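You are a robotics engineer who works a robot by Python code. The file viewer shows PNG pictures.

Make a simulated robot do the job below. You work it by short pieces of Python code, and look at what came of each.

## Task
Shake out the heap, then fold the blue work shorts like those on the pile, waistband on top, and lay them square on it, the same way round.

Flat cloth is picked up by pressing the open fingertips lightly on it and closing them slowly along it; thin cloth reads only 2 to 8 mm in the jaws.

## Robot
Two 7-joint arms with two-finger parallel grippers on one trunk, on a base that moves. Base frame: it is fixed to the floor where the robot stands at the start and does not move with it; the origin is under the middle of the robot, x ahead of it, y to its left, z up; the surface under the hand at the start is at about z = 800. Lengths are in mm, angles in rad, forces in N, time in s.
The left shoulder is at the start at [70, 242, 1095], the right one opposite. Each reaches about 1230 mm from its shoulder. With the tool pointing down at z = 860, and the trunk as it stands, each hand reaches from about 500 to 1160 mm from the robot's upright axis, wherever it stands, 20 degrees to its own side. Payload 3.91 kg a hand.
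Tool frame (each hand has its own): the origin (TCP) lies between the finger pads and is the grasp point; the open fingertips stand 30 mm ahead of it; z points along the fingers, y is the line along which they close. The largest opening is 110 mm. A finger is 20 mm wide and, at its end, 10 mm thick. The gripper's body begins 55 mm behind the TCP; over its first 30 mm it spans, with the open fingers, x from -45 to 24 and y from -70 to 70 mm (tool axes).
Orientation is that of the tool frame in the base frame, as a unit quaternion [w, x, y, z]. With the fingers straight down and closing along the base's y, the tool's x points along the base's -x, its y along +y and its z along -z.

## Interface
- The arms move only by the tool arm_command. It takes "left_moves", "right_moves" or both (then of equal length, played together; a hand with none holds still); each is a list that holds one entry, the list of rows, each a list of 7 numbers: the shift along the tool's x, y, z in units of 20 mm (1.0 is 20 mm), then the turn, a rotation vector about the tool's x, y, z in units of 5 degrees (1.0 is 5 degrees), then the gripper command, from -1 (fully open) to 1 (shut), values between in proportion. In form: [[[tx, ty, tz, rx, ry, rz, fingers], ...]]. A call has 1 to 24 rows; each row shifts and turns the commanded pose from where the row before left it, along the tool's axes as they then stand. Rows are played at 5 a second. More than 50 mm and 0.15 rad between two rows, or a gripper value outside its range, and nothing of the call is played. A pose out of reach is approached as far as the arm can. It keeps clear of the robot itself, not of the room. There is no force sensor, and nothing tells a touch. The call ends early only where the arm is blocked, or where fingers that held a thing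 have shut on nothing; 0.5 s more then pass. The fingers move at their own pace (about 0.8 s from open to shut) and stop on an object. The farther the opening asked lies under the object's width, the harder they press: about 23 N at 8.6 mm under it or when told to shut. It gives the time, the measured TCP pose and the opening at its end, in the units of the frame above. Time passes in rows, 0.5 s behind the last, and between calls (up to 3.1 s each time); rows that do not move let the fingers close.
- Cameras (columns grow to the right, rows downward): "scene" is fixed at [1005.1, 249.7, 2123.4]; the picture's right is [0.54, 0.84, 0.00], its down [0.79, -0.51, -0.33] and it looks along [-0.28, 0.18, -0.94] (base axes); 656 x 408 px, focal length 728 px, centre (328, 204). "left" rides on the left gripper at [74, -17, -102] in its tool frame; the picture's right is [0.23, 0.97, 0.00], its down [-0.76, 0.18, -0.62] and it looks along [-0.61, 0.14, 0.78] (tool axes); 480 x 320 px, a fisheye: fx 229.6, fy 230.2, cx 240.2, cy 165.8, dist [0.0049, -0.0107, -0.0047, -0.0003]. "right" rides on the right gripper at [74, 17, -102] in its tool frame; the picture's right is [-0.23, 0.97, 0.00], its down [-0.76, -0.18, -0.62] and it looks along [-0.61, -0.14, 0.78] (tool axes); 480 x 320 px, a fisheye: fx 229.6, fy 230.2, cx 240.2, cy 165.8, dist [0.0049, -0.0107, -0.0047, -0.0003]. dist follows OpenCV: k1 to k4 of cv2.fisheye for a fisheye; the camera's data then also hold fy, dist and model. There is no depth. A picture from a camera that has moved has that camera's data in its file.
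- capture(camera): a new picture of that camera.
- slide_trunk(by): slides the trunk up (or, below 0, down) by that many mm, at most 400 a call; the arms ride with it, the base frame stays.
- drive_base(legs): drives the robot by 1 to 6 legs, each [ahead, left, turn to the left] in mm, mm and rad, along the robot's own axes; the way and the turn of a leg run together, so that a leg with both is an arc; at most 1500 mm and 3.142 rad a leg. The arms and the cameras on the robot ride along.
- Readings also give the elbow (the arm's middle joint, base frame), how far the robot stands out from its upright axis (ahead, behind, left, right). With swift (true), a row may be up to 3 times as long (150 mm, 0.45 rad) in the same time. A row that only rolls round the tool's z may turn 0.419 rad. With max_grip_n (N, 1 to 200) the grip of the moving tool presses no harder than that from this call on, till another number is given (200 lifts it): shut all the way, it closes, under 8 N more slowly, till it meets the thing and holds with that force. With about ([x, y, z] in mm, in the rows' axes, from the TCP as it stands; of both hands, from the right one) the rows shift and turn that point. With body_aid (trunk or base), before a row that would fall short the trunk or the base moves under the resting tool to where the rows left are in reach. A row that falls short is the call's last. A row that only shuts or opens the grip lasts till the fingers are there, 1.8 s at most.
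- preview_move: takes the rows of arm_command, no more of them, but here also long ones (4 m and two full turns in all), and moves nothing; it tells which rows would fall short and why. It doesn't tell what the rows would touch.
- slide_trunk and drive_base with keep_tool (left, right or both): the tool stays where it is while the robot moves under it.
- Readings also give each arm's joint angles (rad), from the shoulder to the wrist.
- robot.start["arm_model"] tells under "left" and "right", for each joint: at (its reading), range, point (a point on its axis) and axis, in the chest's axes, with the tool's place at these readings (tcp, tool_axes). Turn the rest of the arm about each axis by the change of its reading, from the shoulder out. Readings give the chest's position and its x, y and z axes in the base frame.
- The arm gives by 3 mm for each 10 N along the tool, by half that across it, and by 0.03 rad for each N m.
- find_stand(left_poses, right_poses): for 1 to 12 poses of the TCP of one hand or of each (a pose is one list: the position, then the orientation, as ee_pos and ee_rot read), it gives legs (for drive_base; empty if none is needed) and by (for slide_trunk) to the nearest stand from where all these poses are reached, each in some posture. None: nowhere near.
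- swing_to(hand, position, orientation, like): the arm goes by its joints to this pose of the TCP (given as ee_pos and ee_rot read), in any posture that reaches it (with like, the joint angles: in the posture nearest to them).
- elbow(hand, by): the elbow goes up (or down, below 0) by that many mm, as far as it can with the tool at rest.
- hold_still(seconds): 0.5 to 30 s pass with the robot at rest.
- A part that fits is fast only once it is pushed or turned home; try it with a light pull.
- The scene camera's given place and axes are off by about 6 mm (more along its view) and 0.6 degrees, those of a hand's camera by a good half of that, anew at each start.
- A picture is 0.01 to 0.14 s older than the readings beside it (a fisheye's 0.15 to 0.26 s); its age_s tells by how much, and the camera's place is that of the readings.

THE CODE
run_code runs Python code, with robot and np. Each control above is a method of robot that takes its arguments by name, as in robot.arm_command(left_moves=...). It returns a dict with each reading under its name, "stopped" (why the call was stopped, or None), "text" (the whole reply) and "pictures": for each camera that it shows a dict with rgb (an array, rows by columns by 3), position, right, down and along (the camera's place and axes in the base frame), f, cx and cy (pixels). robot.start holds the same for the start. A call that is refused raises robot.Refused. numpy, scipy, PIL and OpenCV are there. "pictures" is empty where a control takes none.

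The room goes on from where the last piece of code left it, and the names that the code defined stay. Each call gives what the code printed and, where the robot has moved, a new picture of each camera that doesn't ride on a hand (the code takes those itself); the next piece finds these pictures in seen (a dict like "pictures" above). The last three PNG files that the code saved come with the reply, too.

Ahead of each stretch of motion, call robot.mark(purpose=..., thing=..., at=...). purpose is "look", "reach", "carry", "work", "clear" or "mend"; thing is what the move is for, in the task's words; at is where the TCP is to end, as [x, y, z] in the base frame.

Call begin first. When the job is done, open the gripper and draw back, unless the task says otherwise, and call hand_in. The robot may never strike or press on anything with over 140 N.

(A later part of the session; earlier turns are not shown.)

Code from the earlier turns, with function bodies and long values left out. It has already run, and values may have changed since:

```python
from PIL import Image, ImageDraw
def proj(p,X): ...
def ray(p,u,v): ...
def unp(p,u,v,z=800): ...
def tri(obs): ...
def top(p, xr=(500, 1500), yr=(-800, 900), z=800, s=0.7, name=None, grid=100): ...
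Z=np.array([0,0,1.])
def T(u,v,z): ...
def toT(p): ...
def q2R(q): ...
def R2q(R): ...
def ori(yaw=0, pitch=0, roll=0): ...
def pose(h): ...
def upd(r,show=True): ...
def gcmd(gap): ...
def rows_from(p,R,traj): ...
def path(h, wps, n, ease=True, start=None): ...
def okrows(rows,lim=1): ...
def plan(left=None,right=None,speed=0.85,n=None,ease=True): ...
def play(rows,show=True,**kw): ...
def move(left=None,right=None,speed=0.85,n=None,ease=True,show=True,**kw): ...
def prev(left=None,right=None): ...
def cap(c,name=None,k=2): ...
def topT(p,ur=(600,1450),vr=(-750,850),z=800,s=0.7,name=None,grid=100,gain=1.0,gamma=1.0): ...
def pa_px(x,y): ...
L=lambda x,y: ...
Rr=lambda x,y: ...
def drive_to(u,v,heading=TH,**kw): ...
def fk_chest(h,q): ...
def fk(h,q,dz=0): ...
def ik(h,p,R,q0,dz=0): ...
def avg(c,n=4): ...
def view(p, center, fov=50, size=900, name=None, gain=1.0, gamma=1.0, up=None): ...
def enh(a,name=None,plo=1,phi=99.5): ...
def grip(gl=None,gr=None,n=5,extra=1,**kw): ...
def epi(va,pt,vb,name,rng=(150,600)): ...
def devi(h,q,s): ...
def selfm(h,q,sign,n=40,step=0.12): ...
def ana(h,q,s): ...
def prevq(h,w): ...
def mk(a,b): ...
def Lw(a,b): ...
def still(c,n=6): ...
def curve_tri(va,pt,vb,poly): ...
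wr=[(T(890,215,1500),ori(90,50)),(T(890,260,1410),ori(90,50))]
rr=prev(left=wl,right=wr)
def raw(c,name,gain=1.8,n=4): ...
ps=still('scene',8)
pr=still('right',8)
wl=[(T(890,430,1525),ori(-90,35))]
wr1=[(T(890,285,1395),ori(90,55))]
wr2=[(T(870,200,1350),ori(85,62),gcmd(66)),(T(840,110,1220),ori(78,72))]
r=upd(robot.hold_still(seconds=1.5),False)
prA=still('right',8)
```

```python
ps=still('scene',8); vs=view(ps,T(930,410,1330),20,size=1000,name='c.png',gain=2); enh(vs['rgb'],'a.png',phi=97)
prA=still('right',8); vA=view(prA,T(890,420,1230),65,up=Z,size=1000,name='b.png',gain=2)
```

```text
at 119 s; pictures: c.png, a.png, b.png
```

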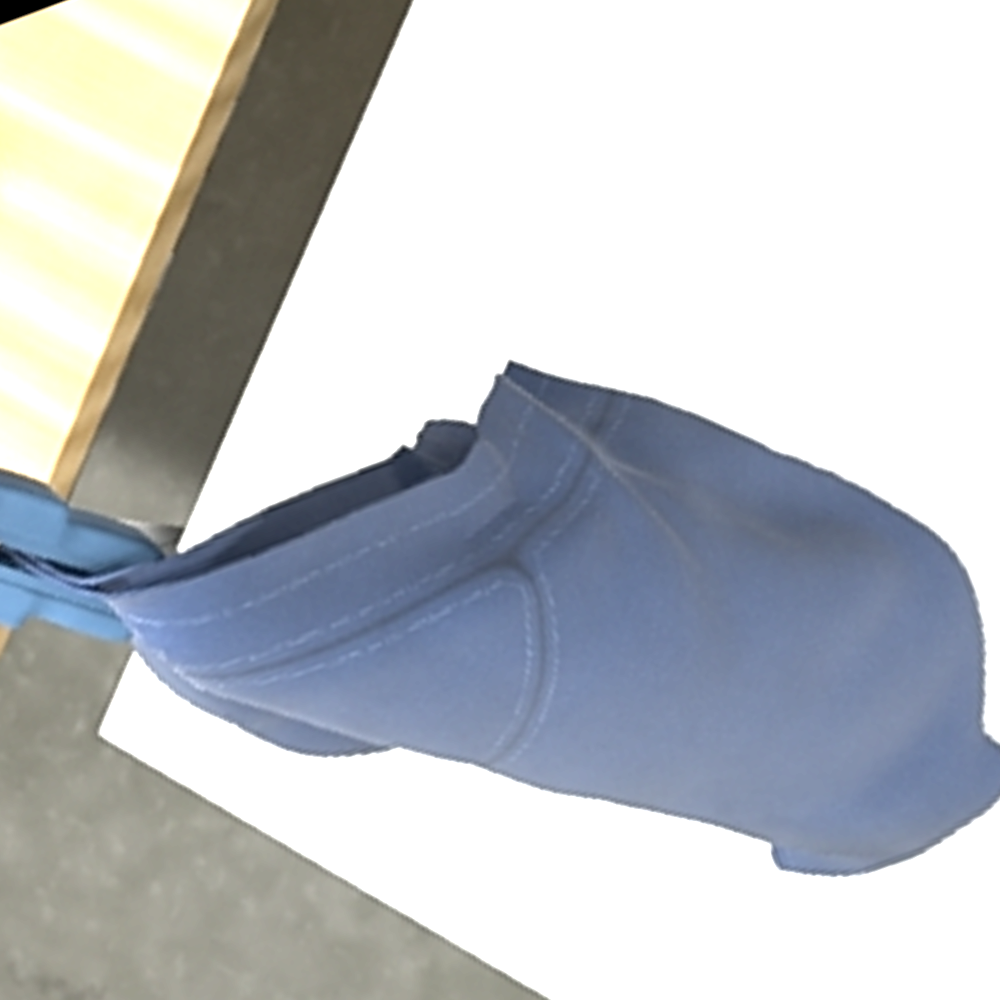

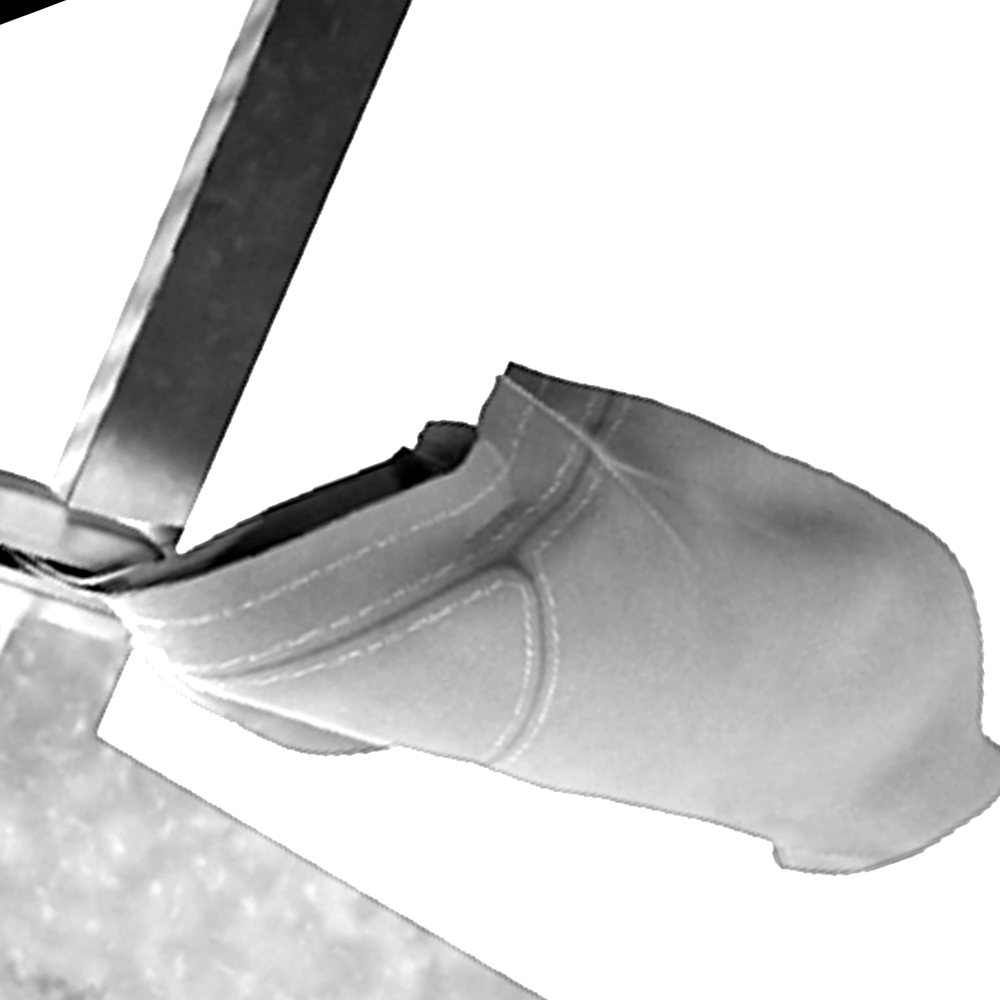

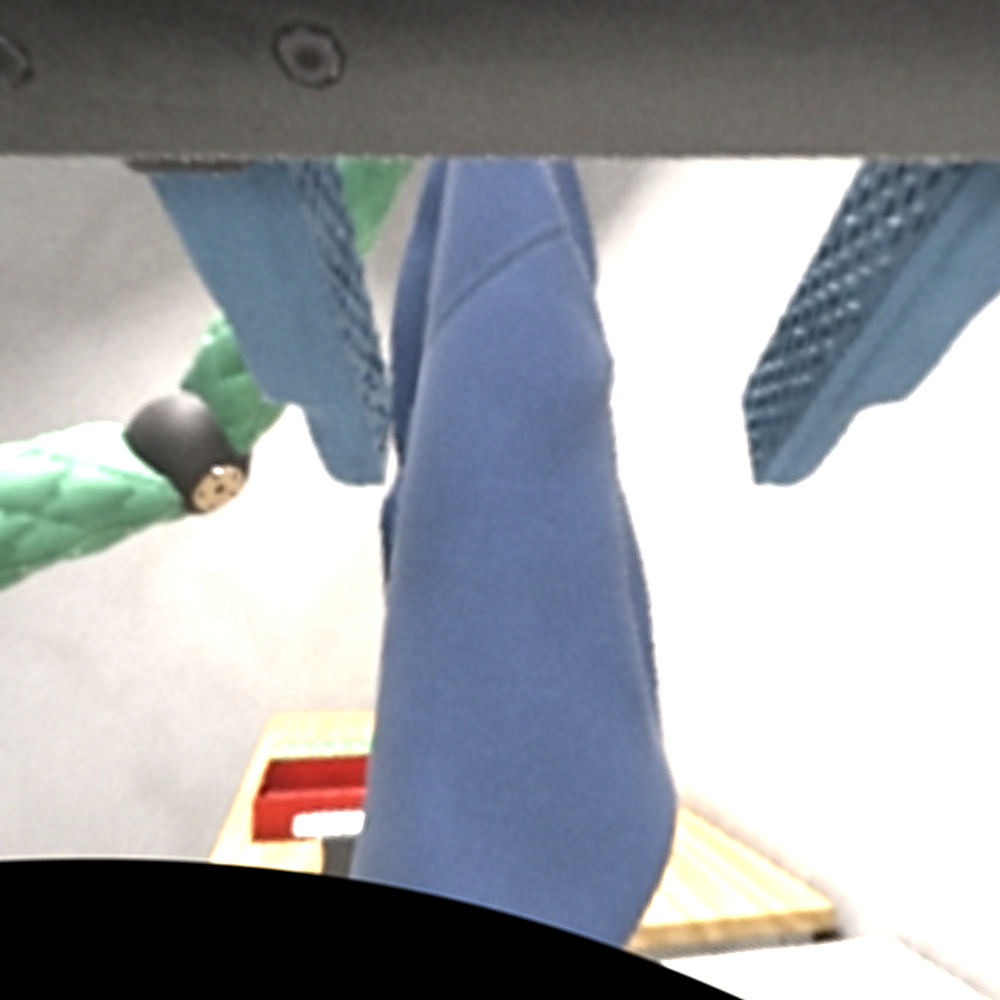

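```python
for y,pi in[(-125,-40),(-135,-40),(-145,-40),(-155,-40)]:
    w=[(T(900,450,1515),ori(y,pi))]; tx=prevq('left',w); print(y,pi,tx[:120])
    if 'every row' in tx: break
robot.mark(purpose='work',thing='shake out the shorts: turn the waistband toward the right hand',at=w[0][0].tolist())
if 'every row' in tx:
    r=move(left=w,speed=0.7)
    r=upd(robot.hold_still(seconds=1.0),False)
for _ in range(4): still('right',4)
prA=still('right',8); vA=view(prA,T(890,430,1230),65,up=Z,size=1000,name='b.png',gain=2)
ps=still('scene',8); vs=view(ps,T(890,420,1300),24,size=900,name='c.png',gain=2)
```

```text
-125 -40 every row is in reach
t 122.2 stopped: None base [102.8, 323.1, 0.167] chest z 1088.3
  left T [ 899.5  450.5 1515.3] z [ 0.36  0.52 -0.77] y [ 0.82 -0.57 -0.  ] gap 3.4 q [ 2.65  0.38 -2.06  1.39  1.81 -1.89 -1.51]
  right T [ 839.6  108.7 1220.8] z [ 0.2   0.93 -0.31] y [-0.98  0.21 -0.  ] gap 65.5 q [ 2.11  1.14 -1.82  2.03 -0.45  0.65  2.27]
at 130 s; pictures: scene, b.png, c.png
```

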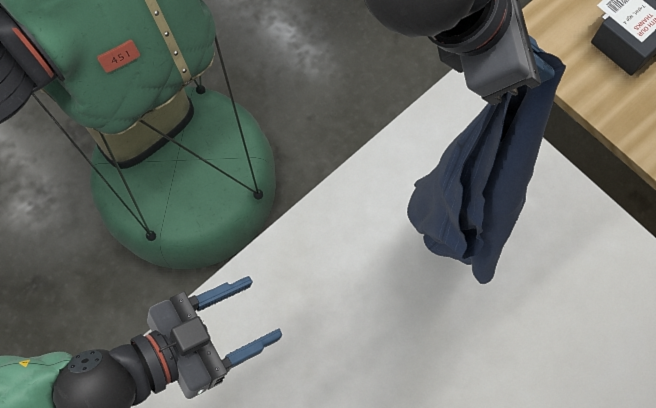

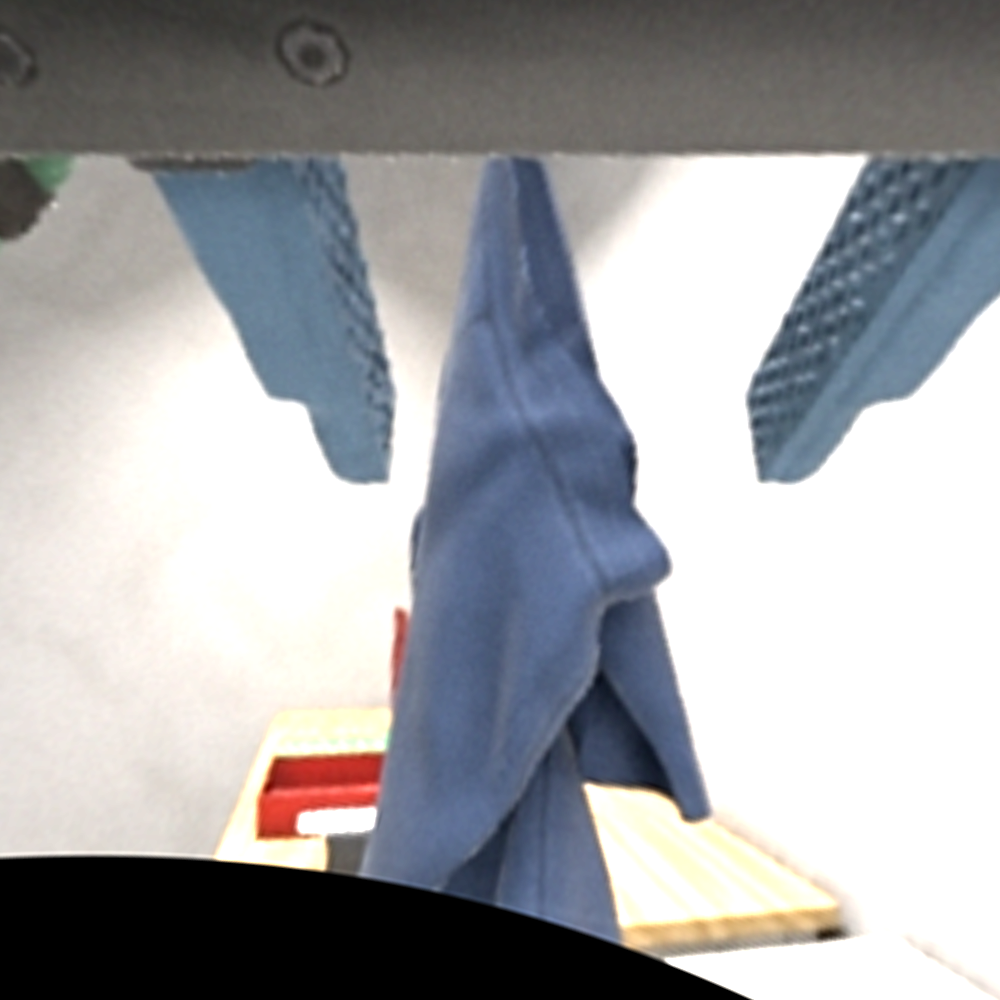

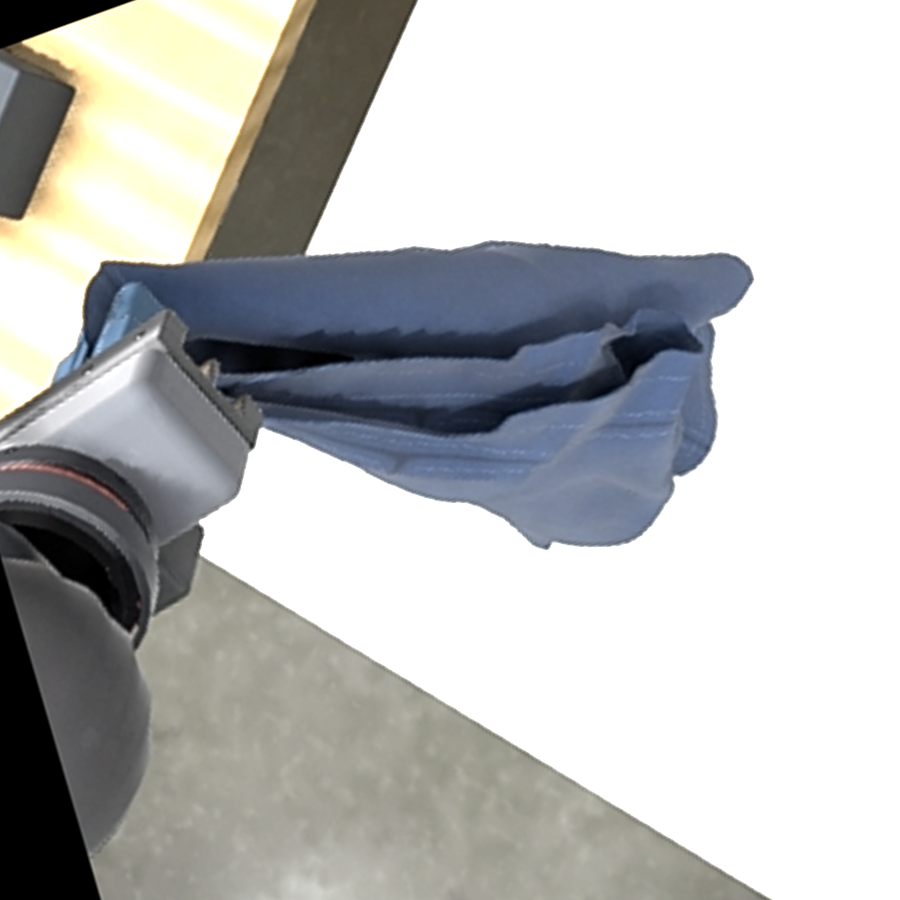

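```python
prA=still('right',10); ps=still('scene',8)
vA=view(prA,T(940,400,1200),30,up=Z,size=900); enh(vA['rgb'],'a.png',phi=90)
vs=view(ps,T(940,390,1200),10,size=900); enh(vs['rgb'],'b.png',phi=97)
v1=view(prA,T(890,430,1230),65,up=Z,size=1000); v2=view(ps,T(890,420,1300),24,size=900)
for a,b in[((669,570),(702,350)),((669,570),(670,312)),((634,450),(620,385)),((604,592),(680,412)),((705,818),(750,275))]:
    X,e=tri([(v1,*a),(v2,*b)]); print(a,b,np.round(toT(X)),e)
```

```text
(669, 570) (702, 350) [ 968.  374. 1189.] [array([1.4, 0.3]), array([-1.2,  1. ])]
(669, 570) (670, 312) [ 977.  395. 1190.] [array([0.9, 0.2]), array([-0.8,  0.7])]
(634, 450) (620, 385) [ 947.  378. 1253.] [array([-7.3, -1.4]), array([ 6.5, -5.9])]
(604, 592) (680, 412) [ 935.  375. 1178.] [array([5., 1.]), array([-4.1,  3.7])]
(705, 818) (750, 275) [1004.  412. 1053.] [array([3. , 0.8]), array([-2.6,  1.8])]
at 130 s; pictures: a.png, b.png
```

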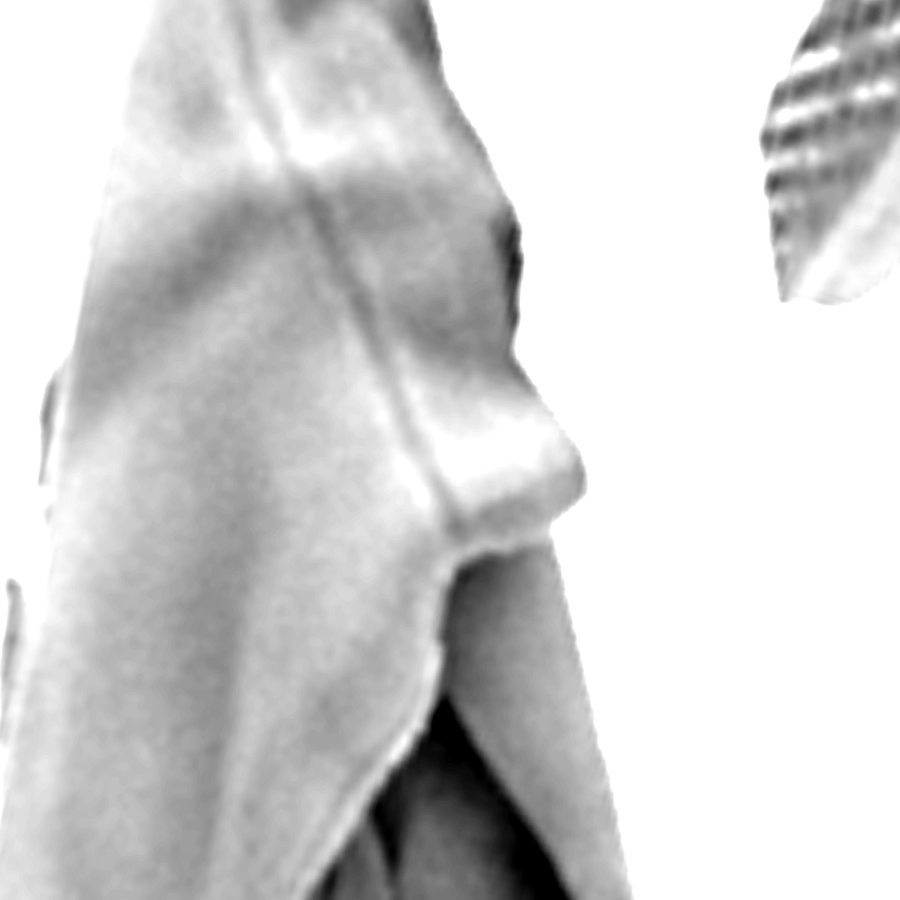

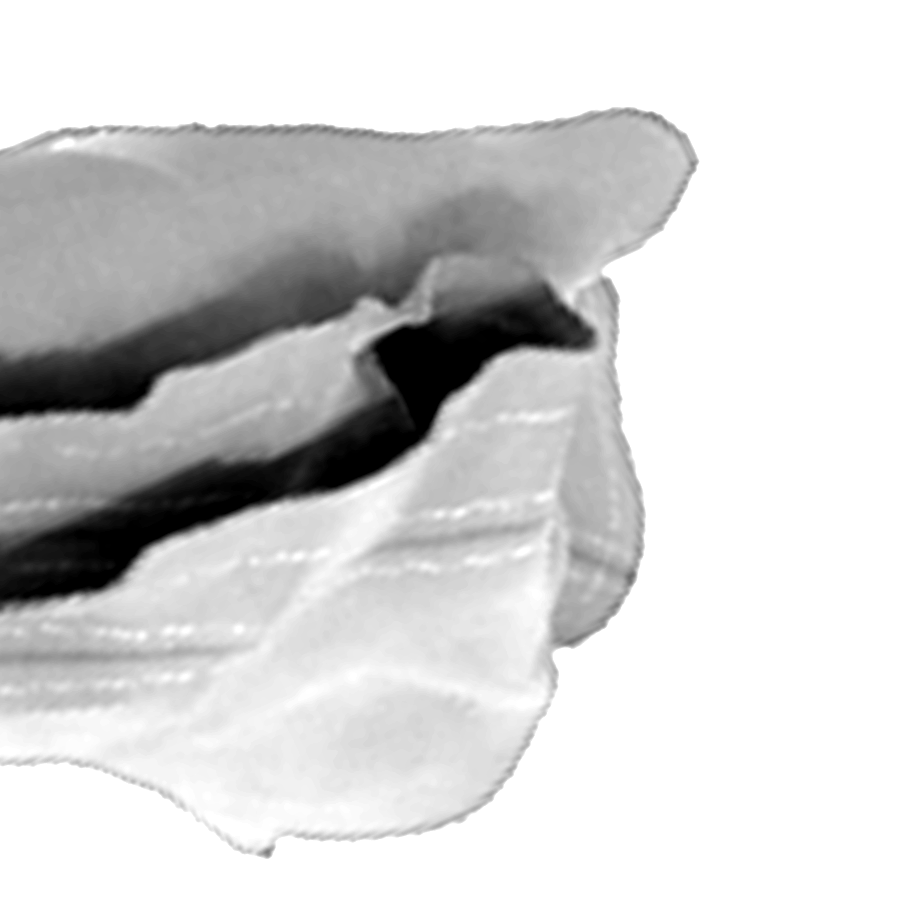

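```python
wl=[(T(900,450,1515),ori(-195,-40))]; wr=[(T(900,200,1205),ori(105,72))]
rr=prev(left=wl,right=wr)
robot.mark(purpose='reach',thing='free waistband corner of the shorts',at=wr[0][0].tolist())
if 'every row' in rr['text']:
    r=move(left=wl,right=wr,speed=0.55)
    r=upd(robot.hold_still(seconds=1.0),False)
for _ in range(4): still('right',4)
prA=still('right',8); vA=view(prA,T(860,370,1190),55,up=Z,size=1000,name='b.png',gain=2)
ps=still('scene',8); vs=view(ps,T(860,370,1200),14,size=900,name='c.png',gain=2)
```

```text
every row is in reach
t 134.3 stopped: None base [102.9, 323.1, 0.167] chest z 1088.0
  left T [ 898.9  450.8 1515.6] z [ 0.62 -0.16 -0.77] y [-0.25 -0.97 -0.  ] gap 3.4 q [ 2.52  0.67 -1.75  1.56  1.87 -1.43 -2.47]
  right T [ 900.5  201.1 1204.7] z [-0.25  0.92 -0.31] y [-0.96 -0.26  0.  ] gap 65.5 q [ 1.89  0.85 -1.66  1.72 -0.21  1.04  1.9 ]
at 139 s; pictures: scene, b.png, c.png
```

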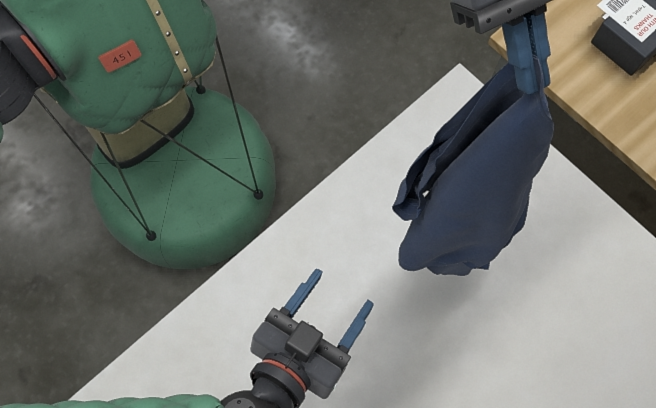

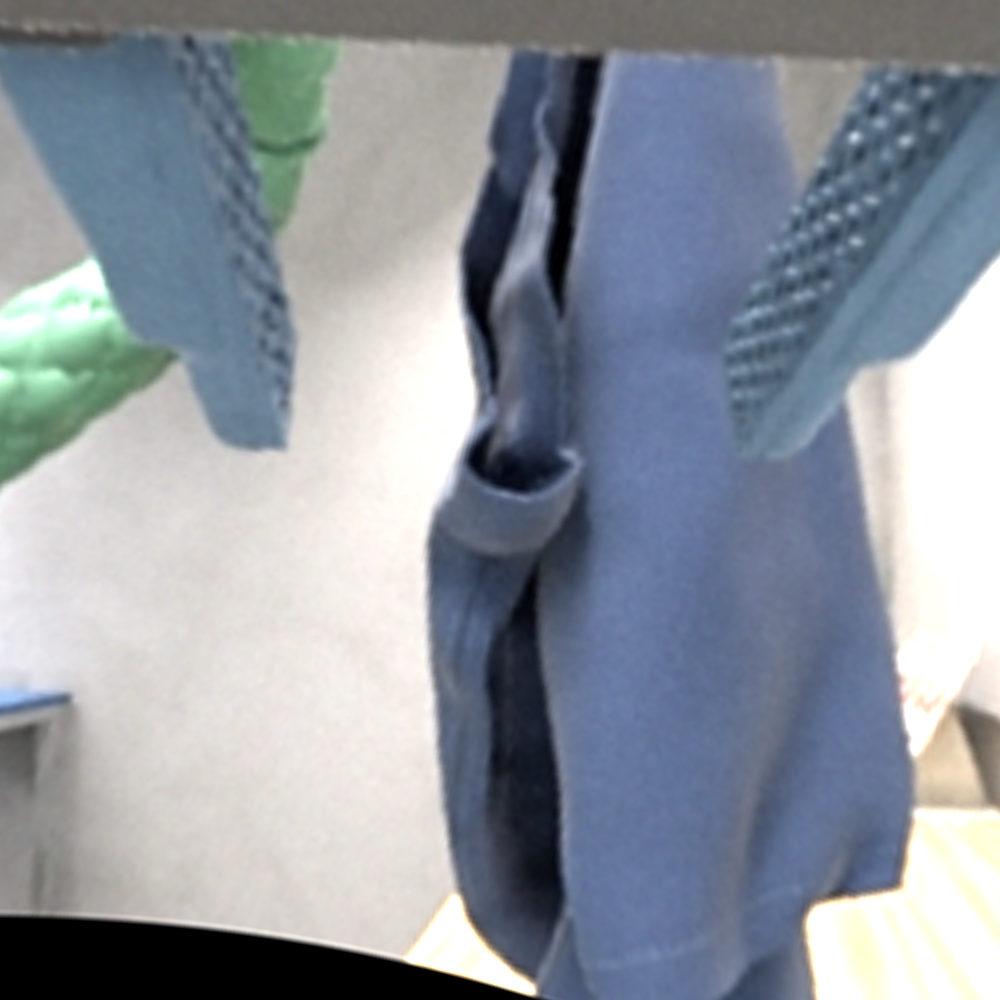

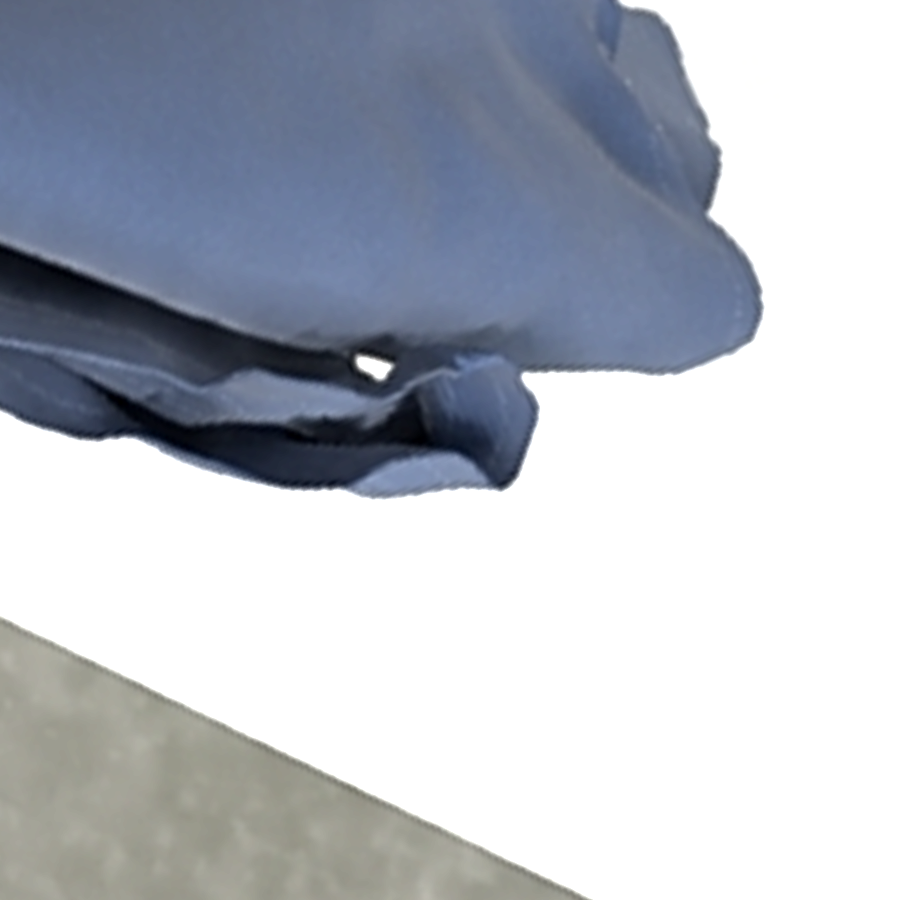

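```python
prA=still('right',8); vA=view(prA,T(860,370,1190),55,up=Z,size=1000); ps=still('scene',8); vs=view(ps,T(860,370,1200),14,size=900)
def ctri2(va,pt,vb,poly,rng_=(100,500)):
    d=ray(va,*pt); ss=np.arange(*rng_,0.5); X=va['position']+ss[:,None]*d; uv=proj(vb,X)
    poly=np.array(poly,float); t=np.linspace(0,len(poly)-1,400); pp=np.stack([np.interp(t,np.arange(len(poly)),poly[:,i]) for i in(0,1)],1)
    D=np.linalg.norm(uv[:,None]-pp[None],axis=2).min(1); i=D.argmin(); return X[i],D[i]
for nm,a,b in[('left rim',(464,468),(505,488)),('right rim',(581,462),(498,356)),('bottom',(527,497),(538,412))]:
    X,e=tri([(vA,*a),(vs,*b)]); print(nm,np.round(toT(X)),e)
rim=[(370,470),(420,450),(465,455),(505,488),(520,470),(538,412),(522,375),(498,355),(455,358),(410,390),(380,415)]
for pt in[(495,410),(464,468),(490,488),(527,497),(560,485),(581,462),(565,440)]:
    X,e=ctri2(vA,pt,vs,rim); print(pt,np.round(toT(X)),round(e,1))
print(toT(vA['position']))
vz=view(prA,vA['position']+ray(vA,510,540)*300,22,up=Z); enh(vz['rgb'],'a.png')
```

```text
left rim [ 854.  352. 1198.] [array([5.8, 0.7]), array([-1.1,  6.3])]
right rim [ 887.  366. 1200.] [array([5.6, 0.6]), array([-1.8,  6. ])]
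bottom [ 874.  354. 1189.] [array([10.7,  1.2]), array([-2.7, 11.1])]
(495, 410) [ 858.  375. 1219.] 0.3
(464, 468) [ 845.  388. 1202.] 7.7
(490, 488) [ 860.  352. 1192.] 0.1
(527, 497) [ 865.  392. 1193.] 0.6
(560, 485) [ 880.  356. 1193.] 0.1
(581, 462) [ 884.  376. 1202.] 0.4
(565, 440) [ 882.  352. 1205.] 0.3
[ 915.09014252   81.12879301 1164.8       ]
at 139 s; pictures: a.png
```

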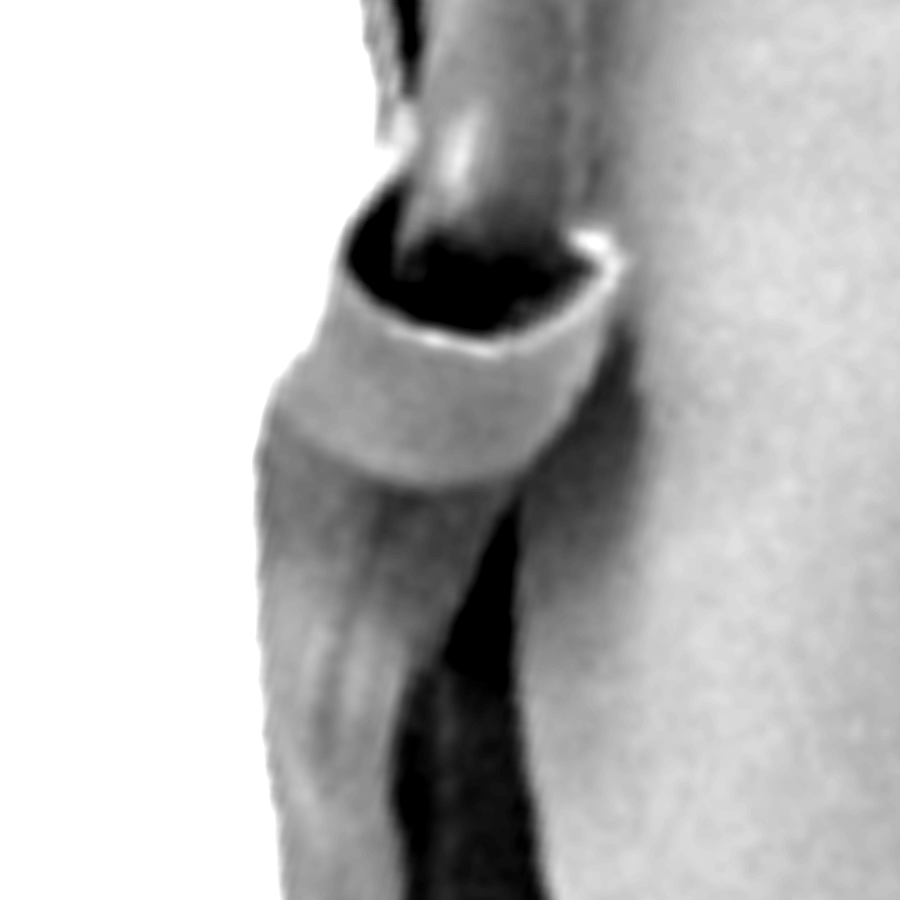

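```python
RgR=ori(118,72); MR=RgR.as_matrix(); c1=T(867,357,1202)
w=[(c1-MR[:,2]*65,RgR,gcmd(50))]
print(prevq('right',w+[(c1,RgR)]))
robot.mark(purpose='reach',thing='free waistband corner of the shorts',at=c1.tolist())
r=move(right=w,speed=0.6)
for _ in range(4): still('right',4)
prB=still('right',8); vB=view(prB,c1,55,up=Z,size=1000,name='b.png',gain=2)
def boxes(v,name,g,R,gap):
    im=Image.open(name); d=ImageDraw.Draw(im); M=R.as_matrix()
    for s in(-1,1):
      for zz in(0,30):
        pts=[tuple(proj(v,g+M@np.array([x,s*y,zz]))) for x,y in((-10,gap/2),(10,gap/2),(10,gap/2+10),(-10,gap/2+10),(-10,gap/2))]; d.line(pts,fill=(255,0,0) if zz<=0 else (255,255,0),width=2)
    im.save(name)
boxes(vB,'b.png',c1,RgR,50)
ps=still('scene',8); vs2=view(ps,T(860,370,1200),14,size=900,name='c.png',gain=2)
```

```text
every row is in reach
t 140.9 stopped: None base [102.8, 323.1, 0.167] chest z 1088.0
  left T [ 899.4  452.  1514.8] z [ 0.62 -0.17 -0.77] y [-0.26 -0.97  0.  ] gap 3.4 q [ 2.52  0.67 -1.75  1.56  1.87 -1.43 -2.47]
  right T [ 896.5  302.4 1221.7] z [-0.45  0.84 -0.3 ] y [-0.88 -0.47  0.  ] gap 51.4 q [ 1.86  0.65 -1.6   1.61 -0.18  1.16  1.86]
at 143 s; pictures: scene, b.png, c.png
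```

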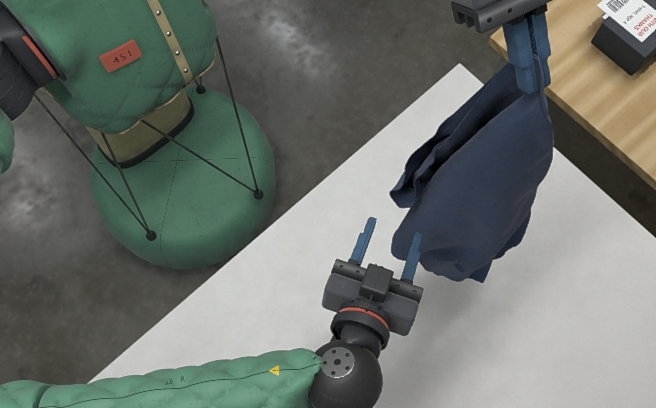

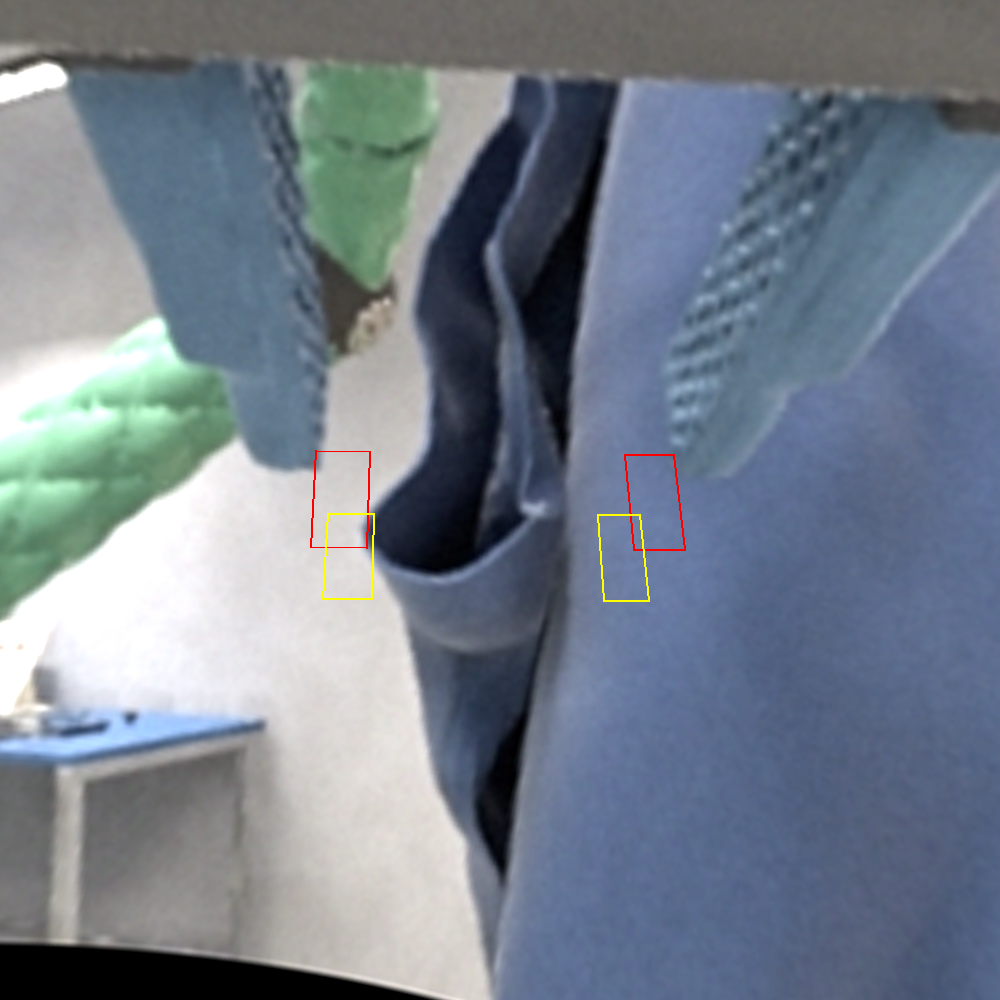

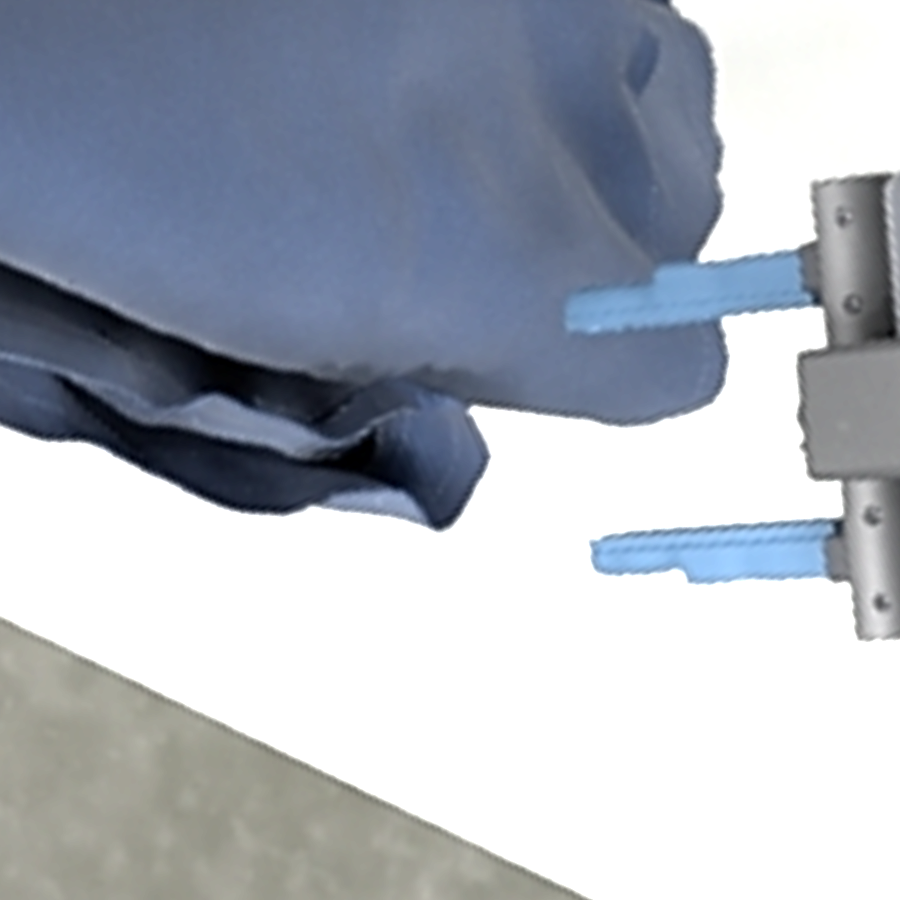

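```python
ims=[]
for k in range(6):
    r=upd(robot.hold_still(seconds=0.9),False)
    p=robot.capture(camera='right')['pictures']['right']; ims.append(view(p,c1,30,up=Z,size=400,gain=2)['rgb'])
Image.fromarray(np.vstack([np.hstack(ims[:3]),np.hstack(ims[3:])])).save('a.png')
for _ in range(4): still('right',4)
prB=still('right',8); vB=view(prB,c1,55,up=Z,size=1000,name='b.png',gain=2); boxes(vB,'b.png',c1,RgR,50)
ps=still('scene',8); vs2=view(ps,T(860,370,1200),14,size=900,name='c.png',gain=2)
```

```text
at 152 s; pictures: scene, a.png, b.png, c.png
```

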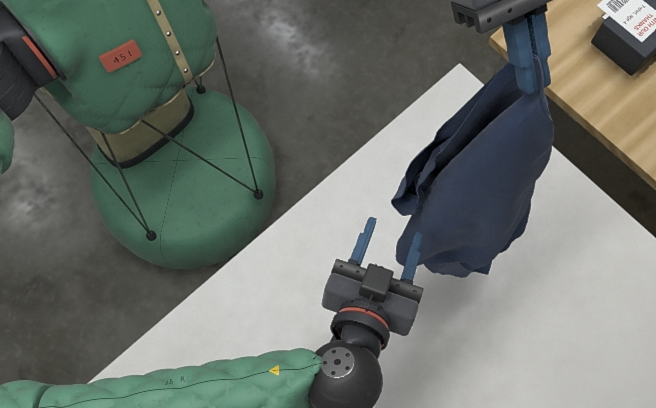

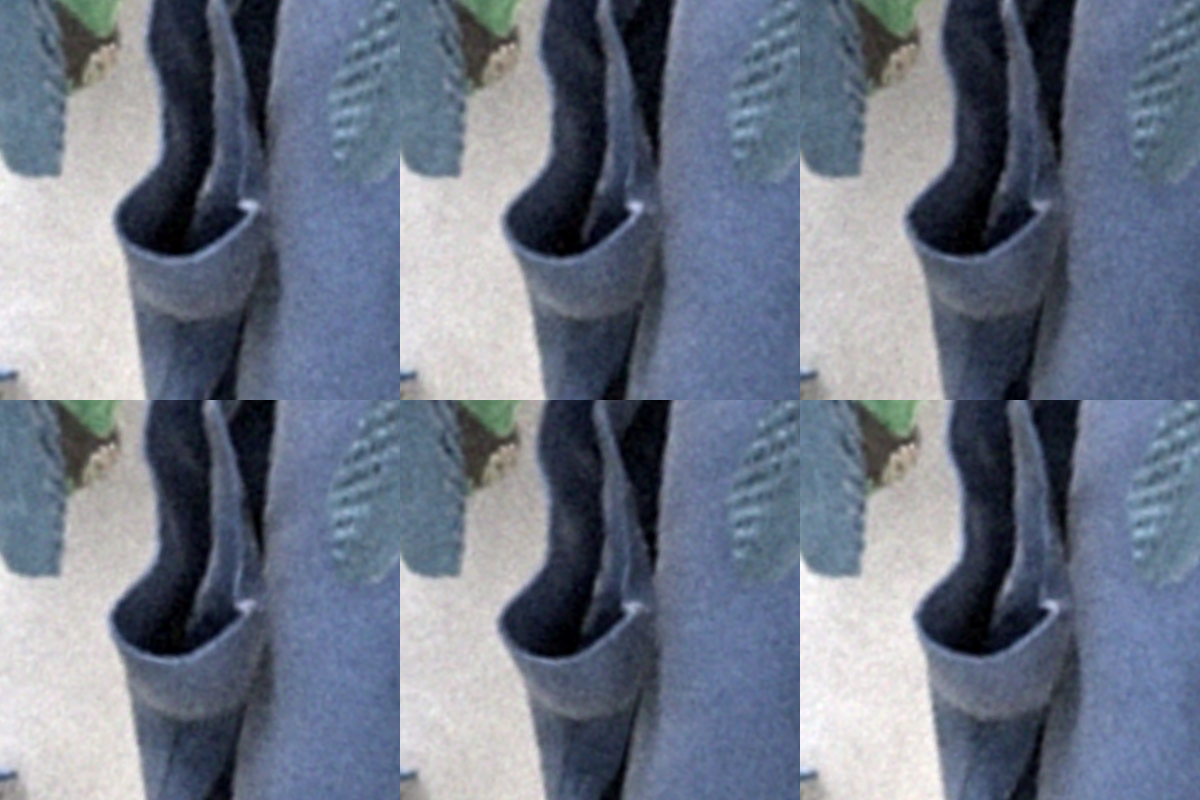

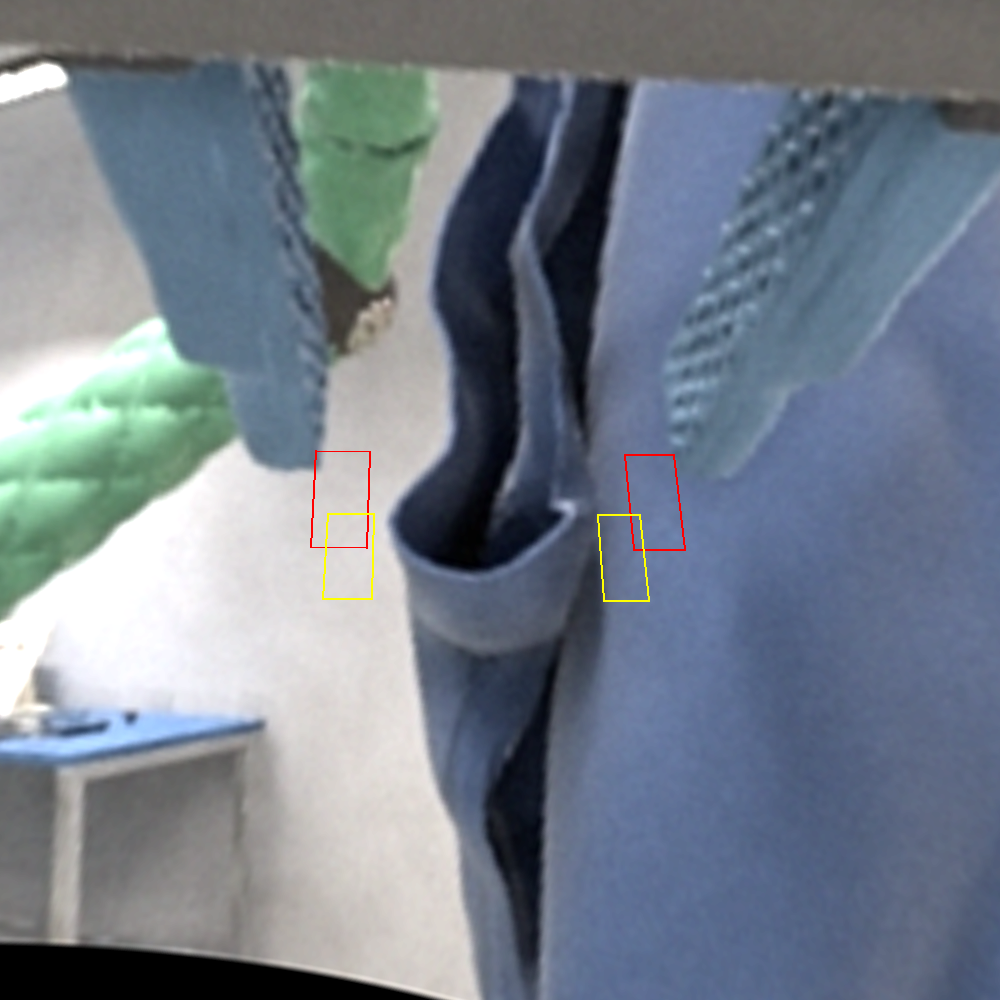

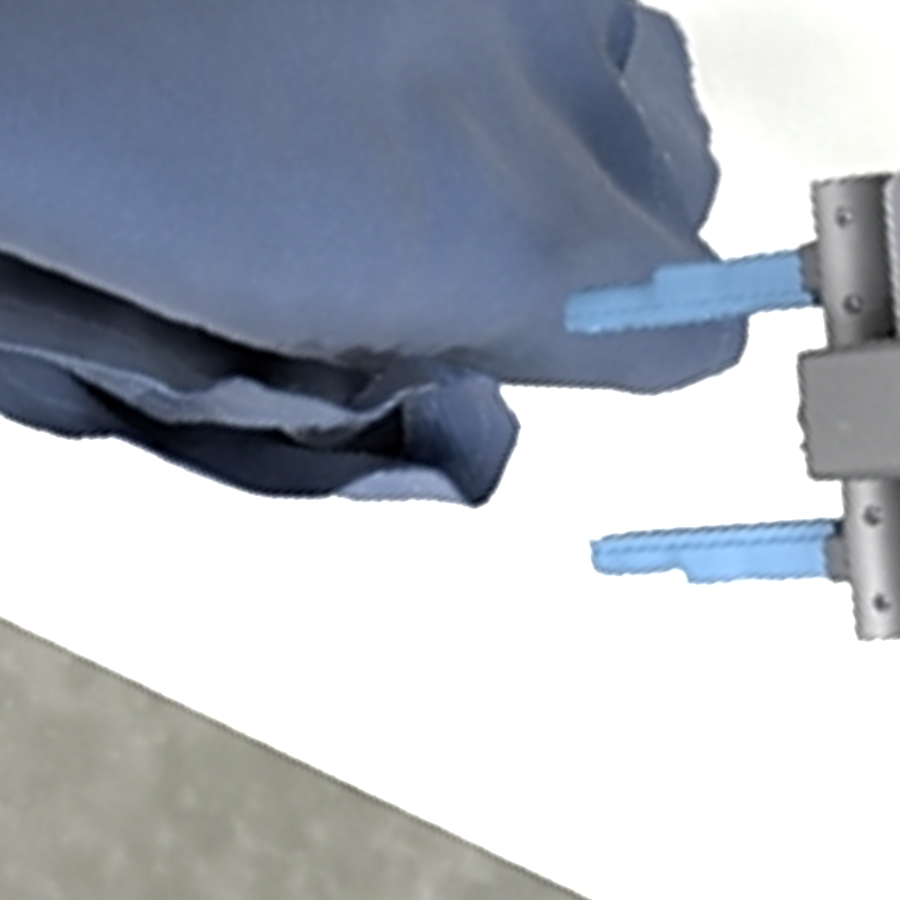

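```python
for nm,a,b in[('left rim',(390,520),(478,505)),('right rim',(582,510),(485,378)),('bottom',(472,578),(518,425))]:
    X,e=tri([(vB,*a),(vs2,*b)]); print(nm,np.round(toT(X)),np.round(MR.T@(X-c1)),e)
gR=c1+MR@np.array([2.0,4.5,0])
robot.mark(purpose='reach',thing='free waistband corner of the shorts',at=gR.tolist())
r=move(right=[(gR-MR[:,2]*40,RgR),(gR,RgR)],speed=0.4)
prC=still('right',6); vC=view(prC,c1,70,up=Z,size=900,name='b.png',gain=2)
ps=still('scene',4); vs2=view(ps,T(860,370,1200),14,size=900,name='c.png',gain=2)
```

```text
left rim [ 847.  356. 1199.] [ 0. 18.  9.] [array([13.8,  0.4]), array([ 1.2, 10. ])]
right rim [ 881.  367. 1200.] [  1. -17.   3.] [array([4.9, 0.2]), array([-0.3,  3.5])]
bottom [ 867.  357. 1187.] [14.  0.  4.] [array([26.5,  0.8]), array([ 0.6, 18.4])]
t 153.8 stopped: None base [102.8, 323.1, 0.167] chest z 1087.5
  left T [ 899.3  452.5 1514.8] z [ 0.62 -0.17 -0.77] y [-0.26 -0.97  0.  ] gap 3.4 q [ 2.52  0.67 -1.75  1.56  1.87 -1.43 -2.47]
  right T [ 863.5  354.7 1199.7] z [-0.44  0.84 -0.31] y [-0.88 -0.47 -0.  ] gap 51.4 q [ 1.86  0.61 -1.63  1.69 -0.18  1.04  1.86]
at 158 s; pictures: scene, b.png, c.png
```

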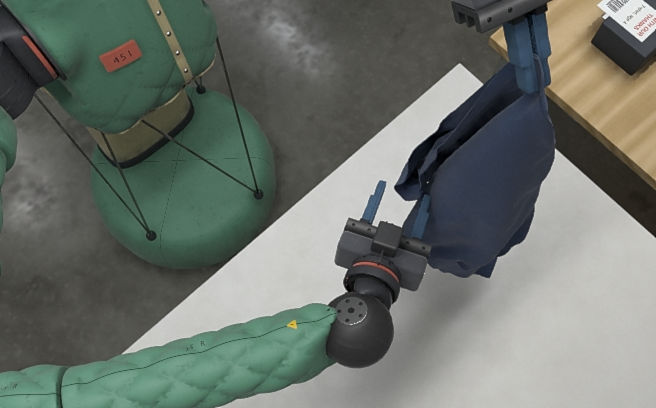

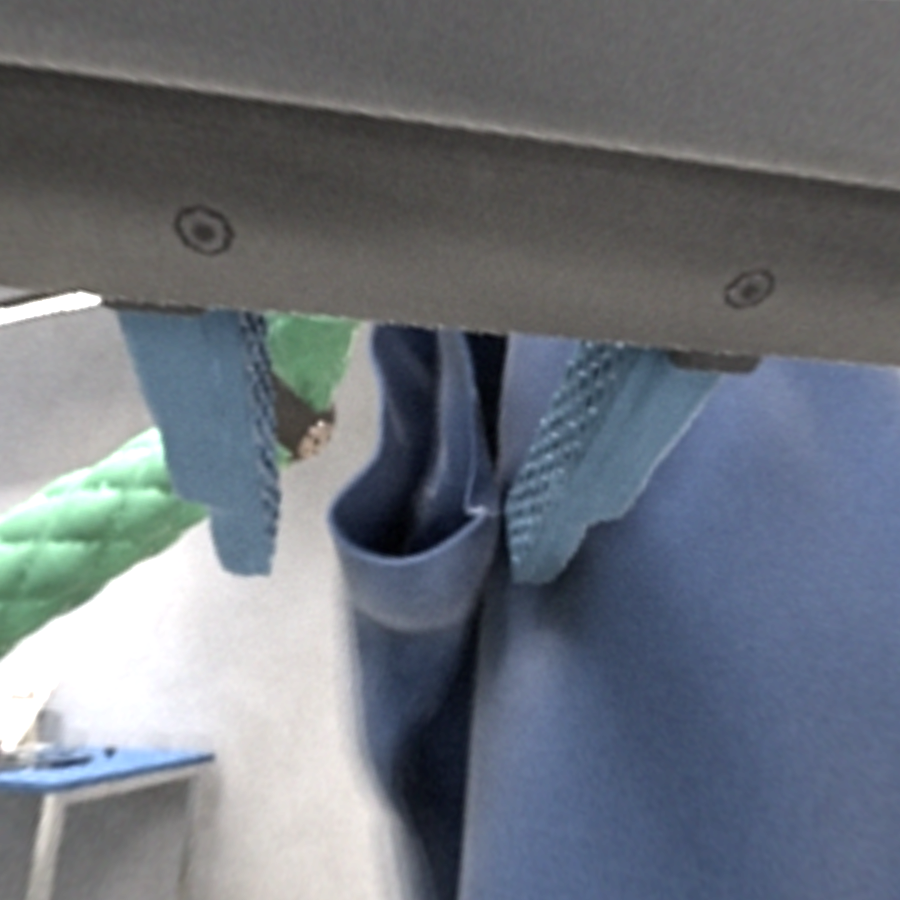

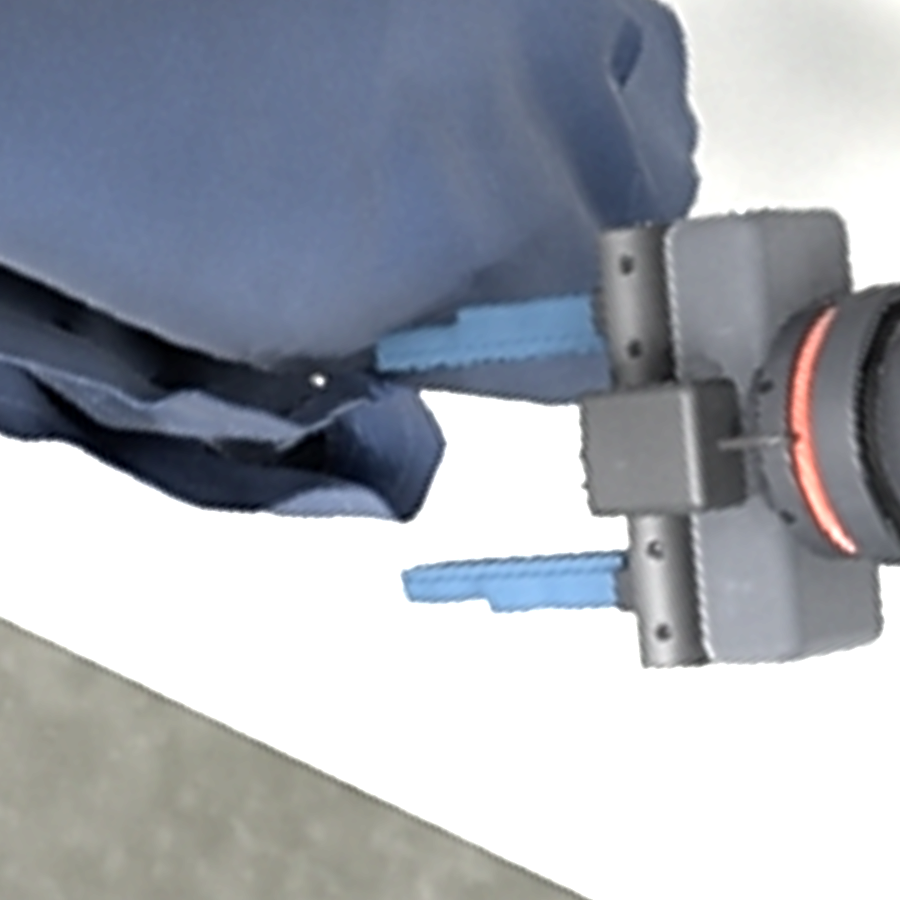

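```python
gR2=gR+MR@np.array([0,12,0]); gR3=gR2+MR@np.array([0,2,9])
r=move(right=[(gR2,RgR),(gR3,RgR)],n=4,ease=False)
for _ in range(2): still('right',4)
prC=still('right',6); vC=view(prC,c1,70,up=Z,size=900,name='b.png',gain=2)
ps=still('scene',4); vs2=view(ps,T(860,370,1200),14,size=900,name='c.png',gain=2)
```

```text
t 159.2 stopped: None base [102.8, 323.1, 0.167] chest z 1093.3
  left T [ 899.3  452.5 1514.8] z [ 0.62 -0.17 -0.77] y [-0.26 -0.97  0.  ] gap 3.4 q [ 2.51  0.67 -1.75  1.57  1.87 -1.42 -2.47]
  right T [ 847.   354.9 1197.4] z [-0.44  0.84 -0.31] y [-0.88 -0.47 -0.  ] gap 51.4 q [ 1.86  0.63 -1.63  1.74 -0.18  1.01  1.86]
at 163 s; pictures: scene, b.png, c.png
```

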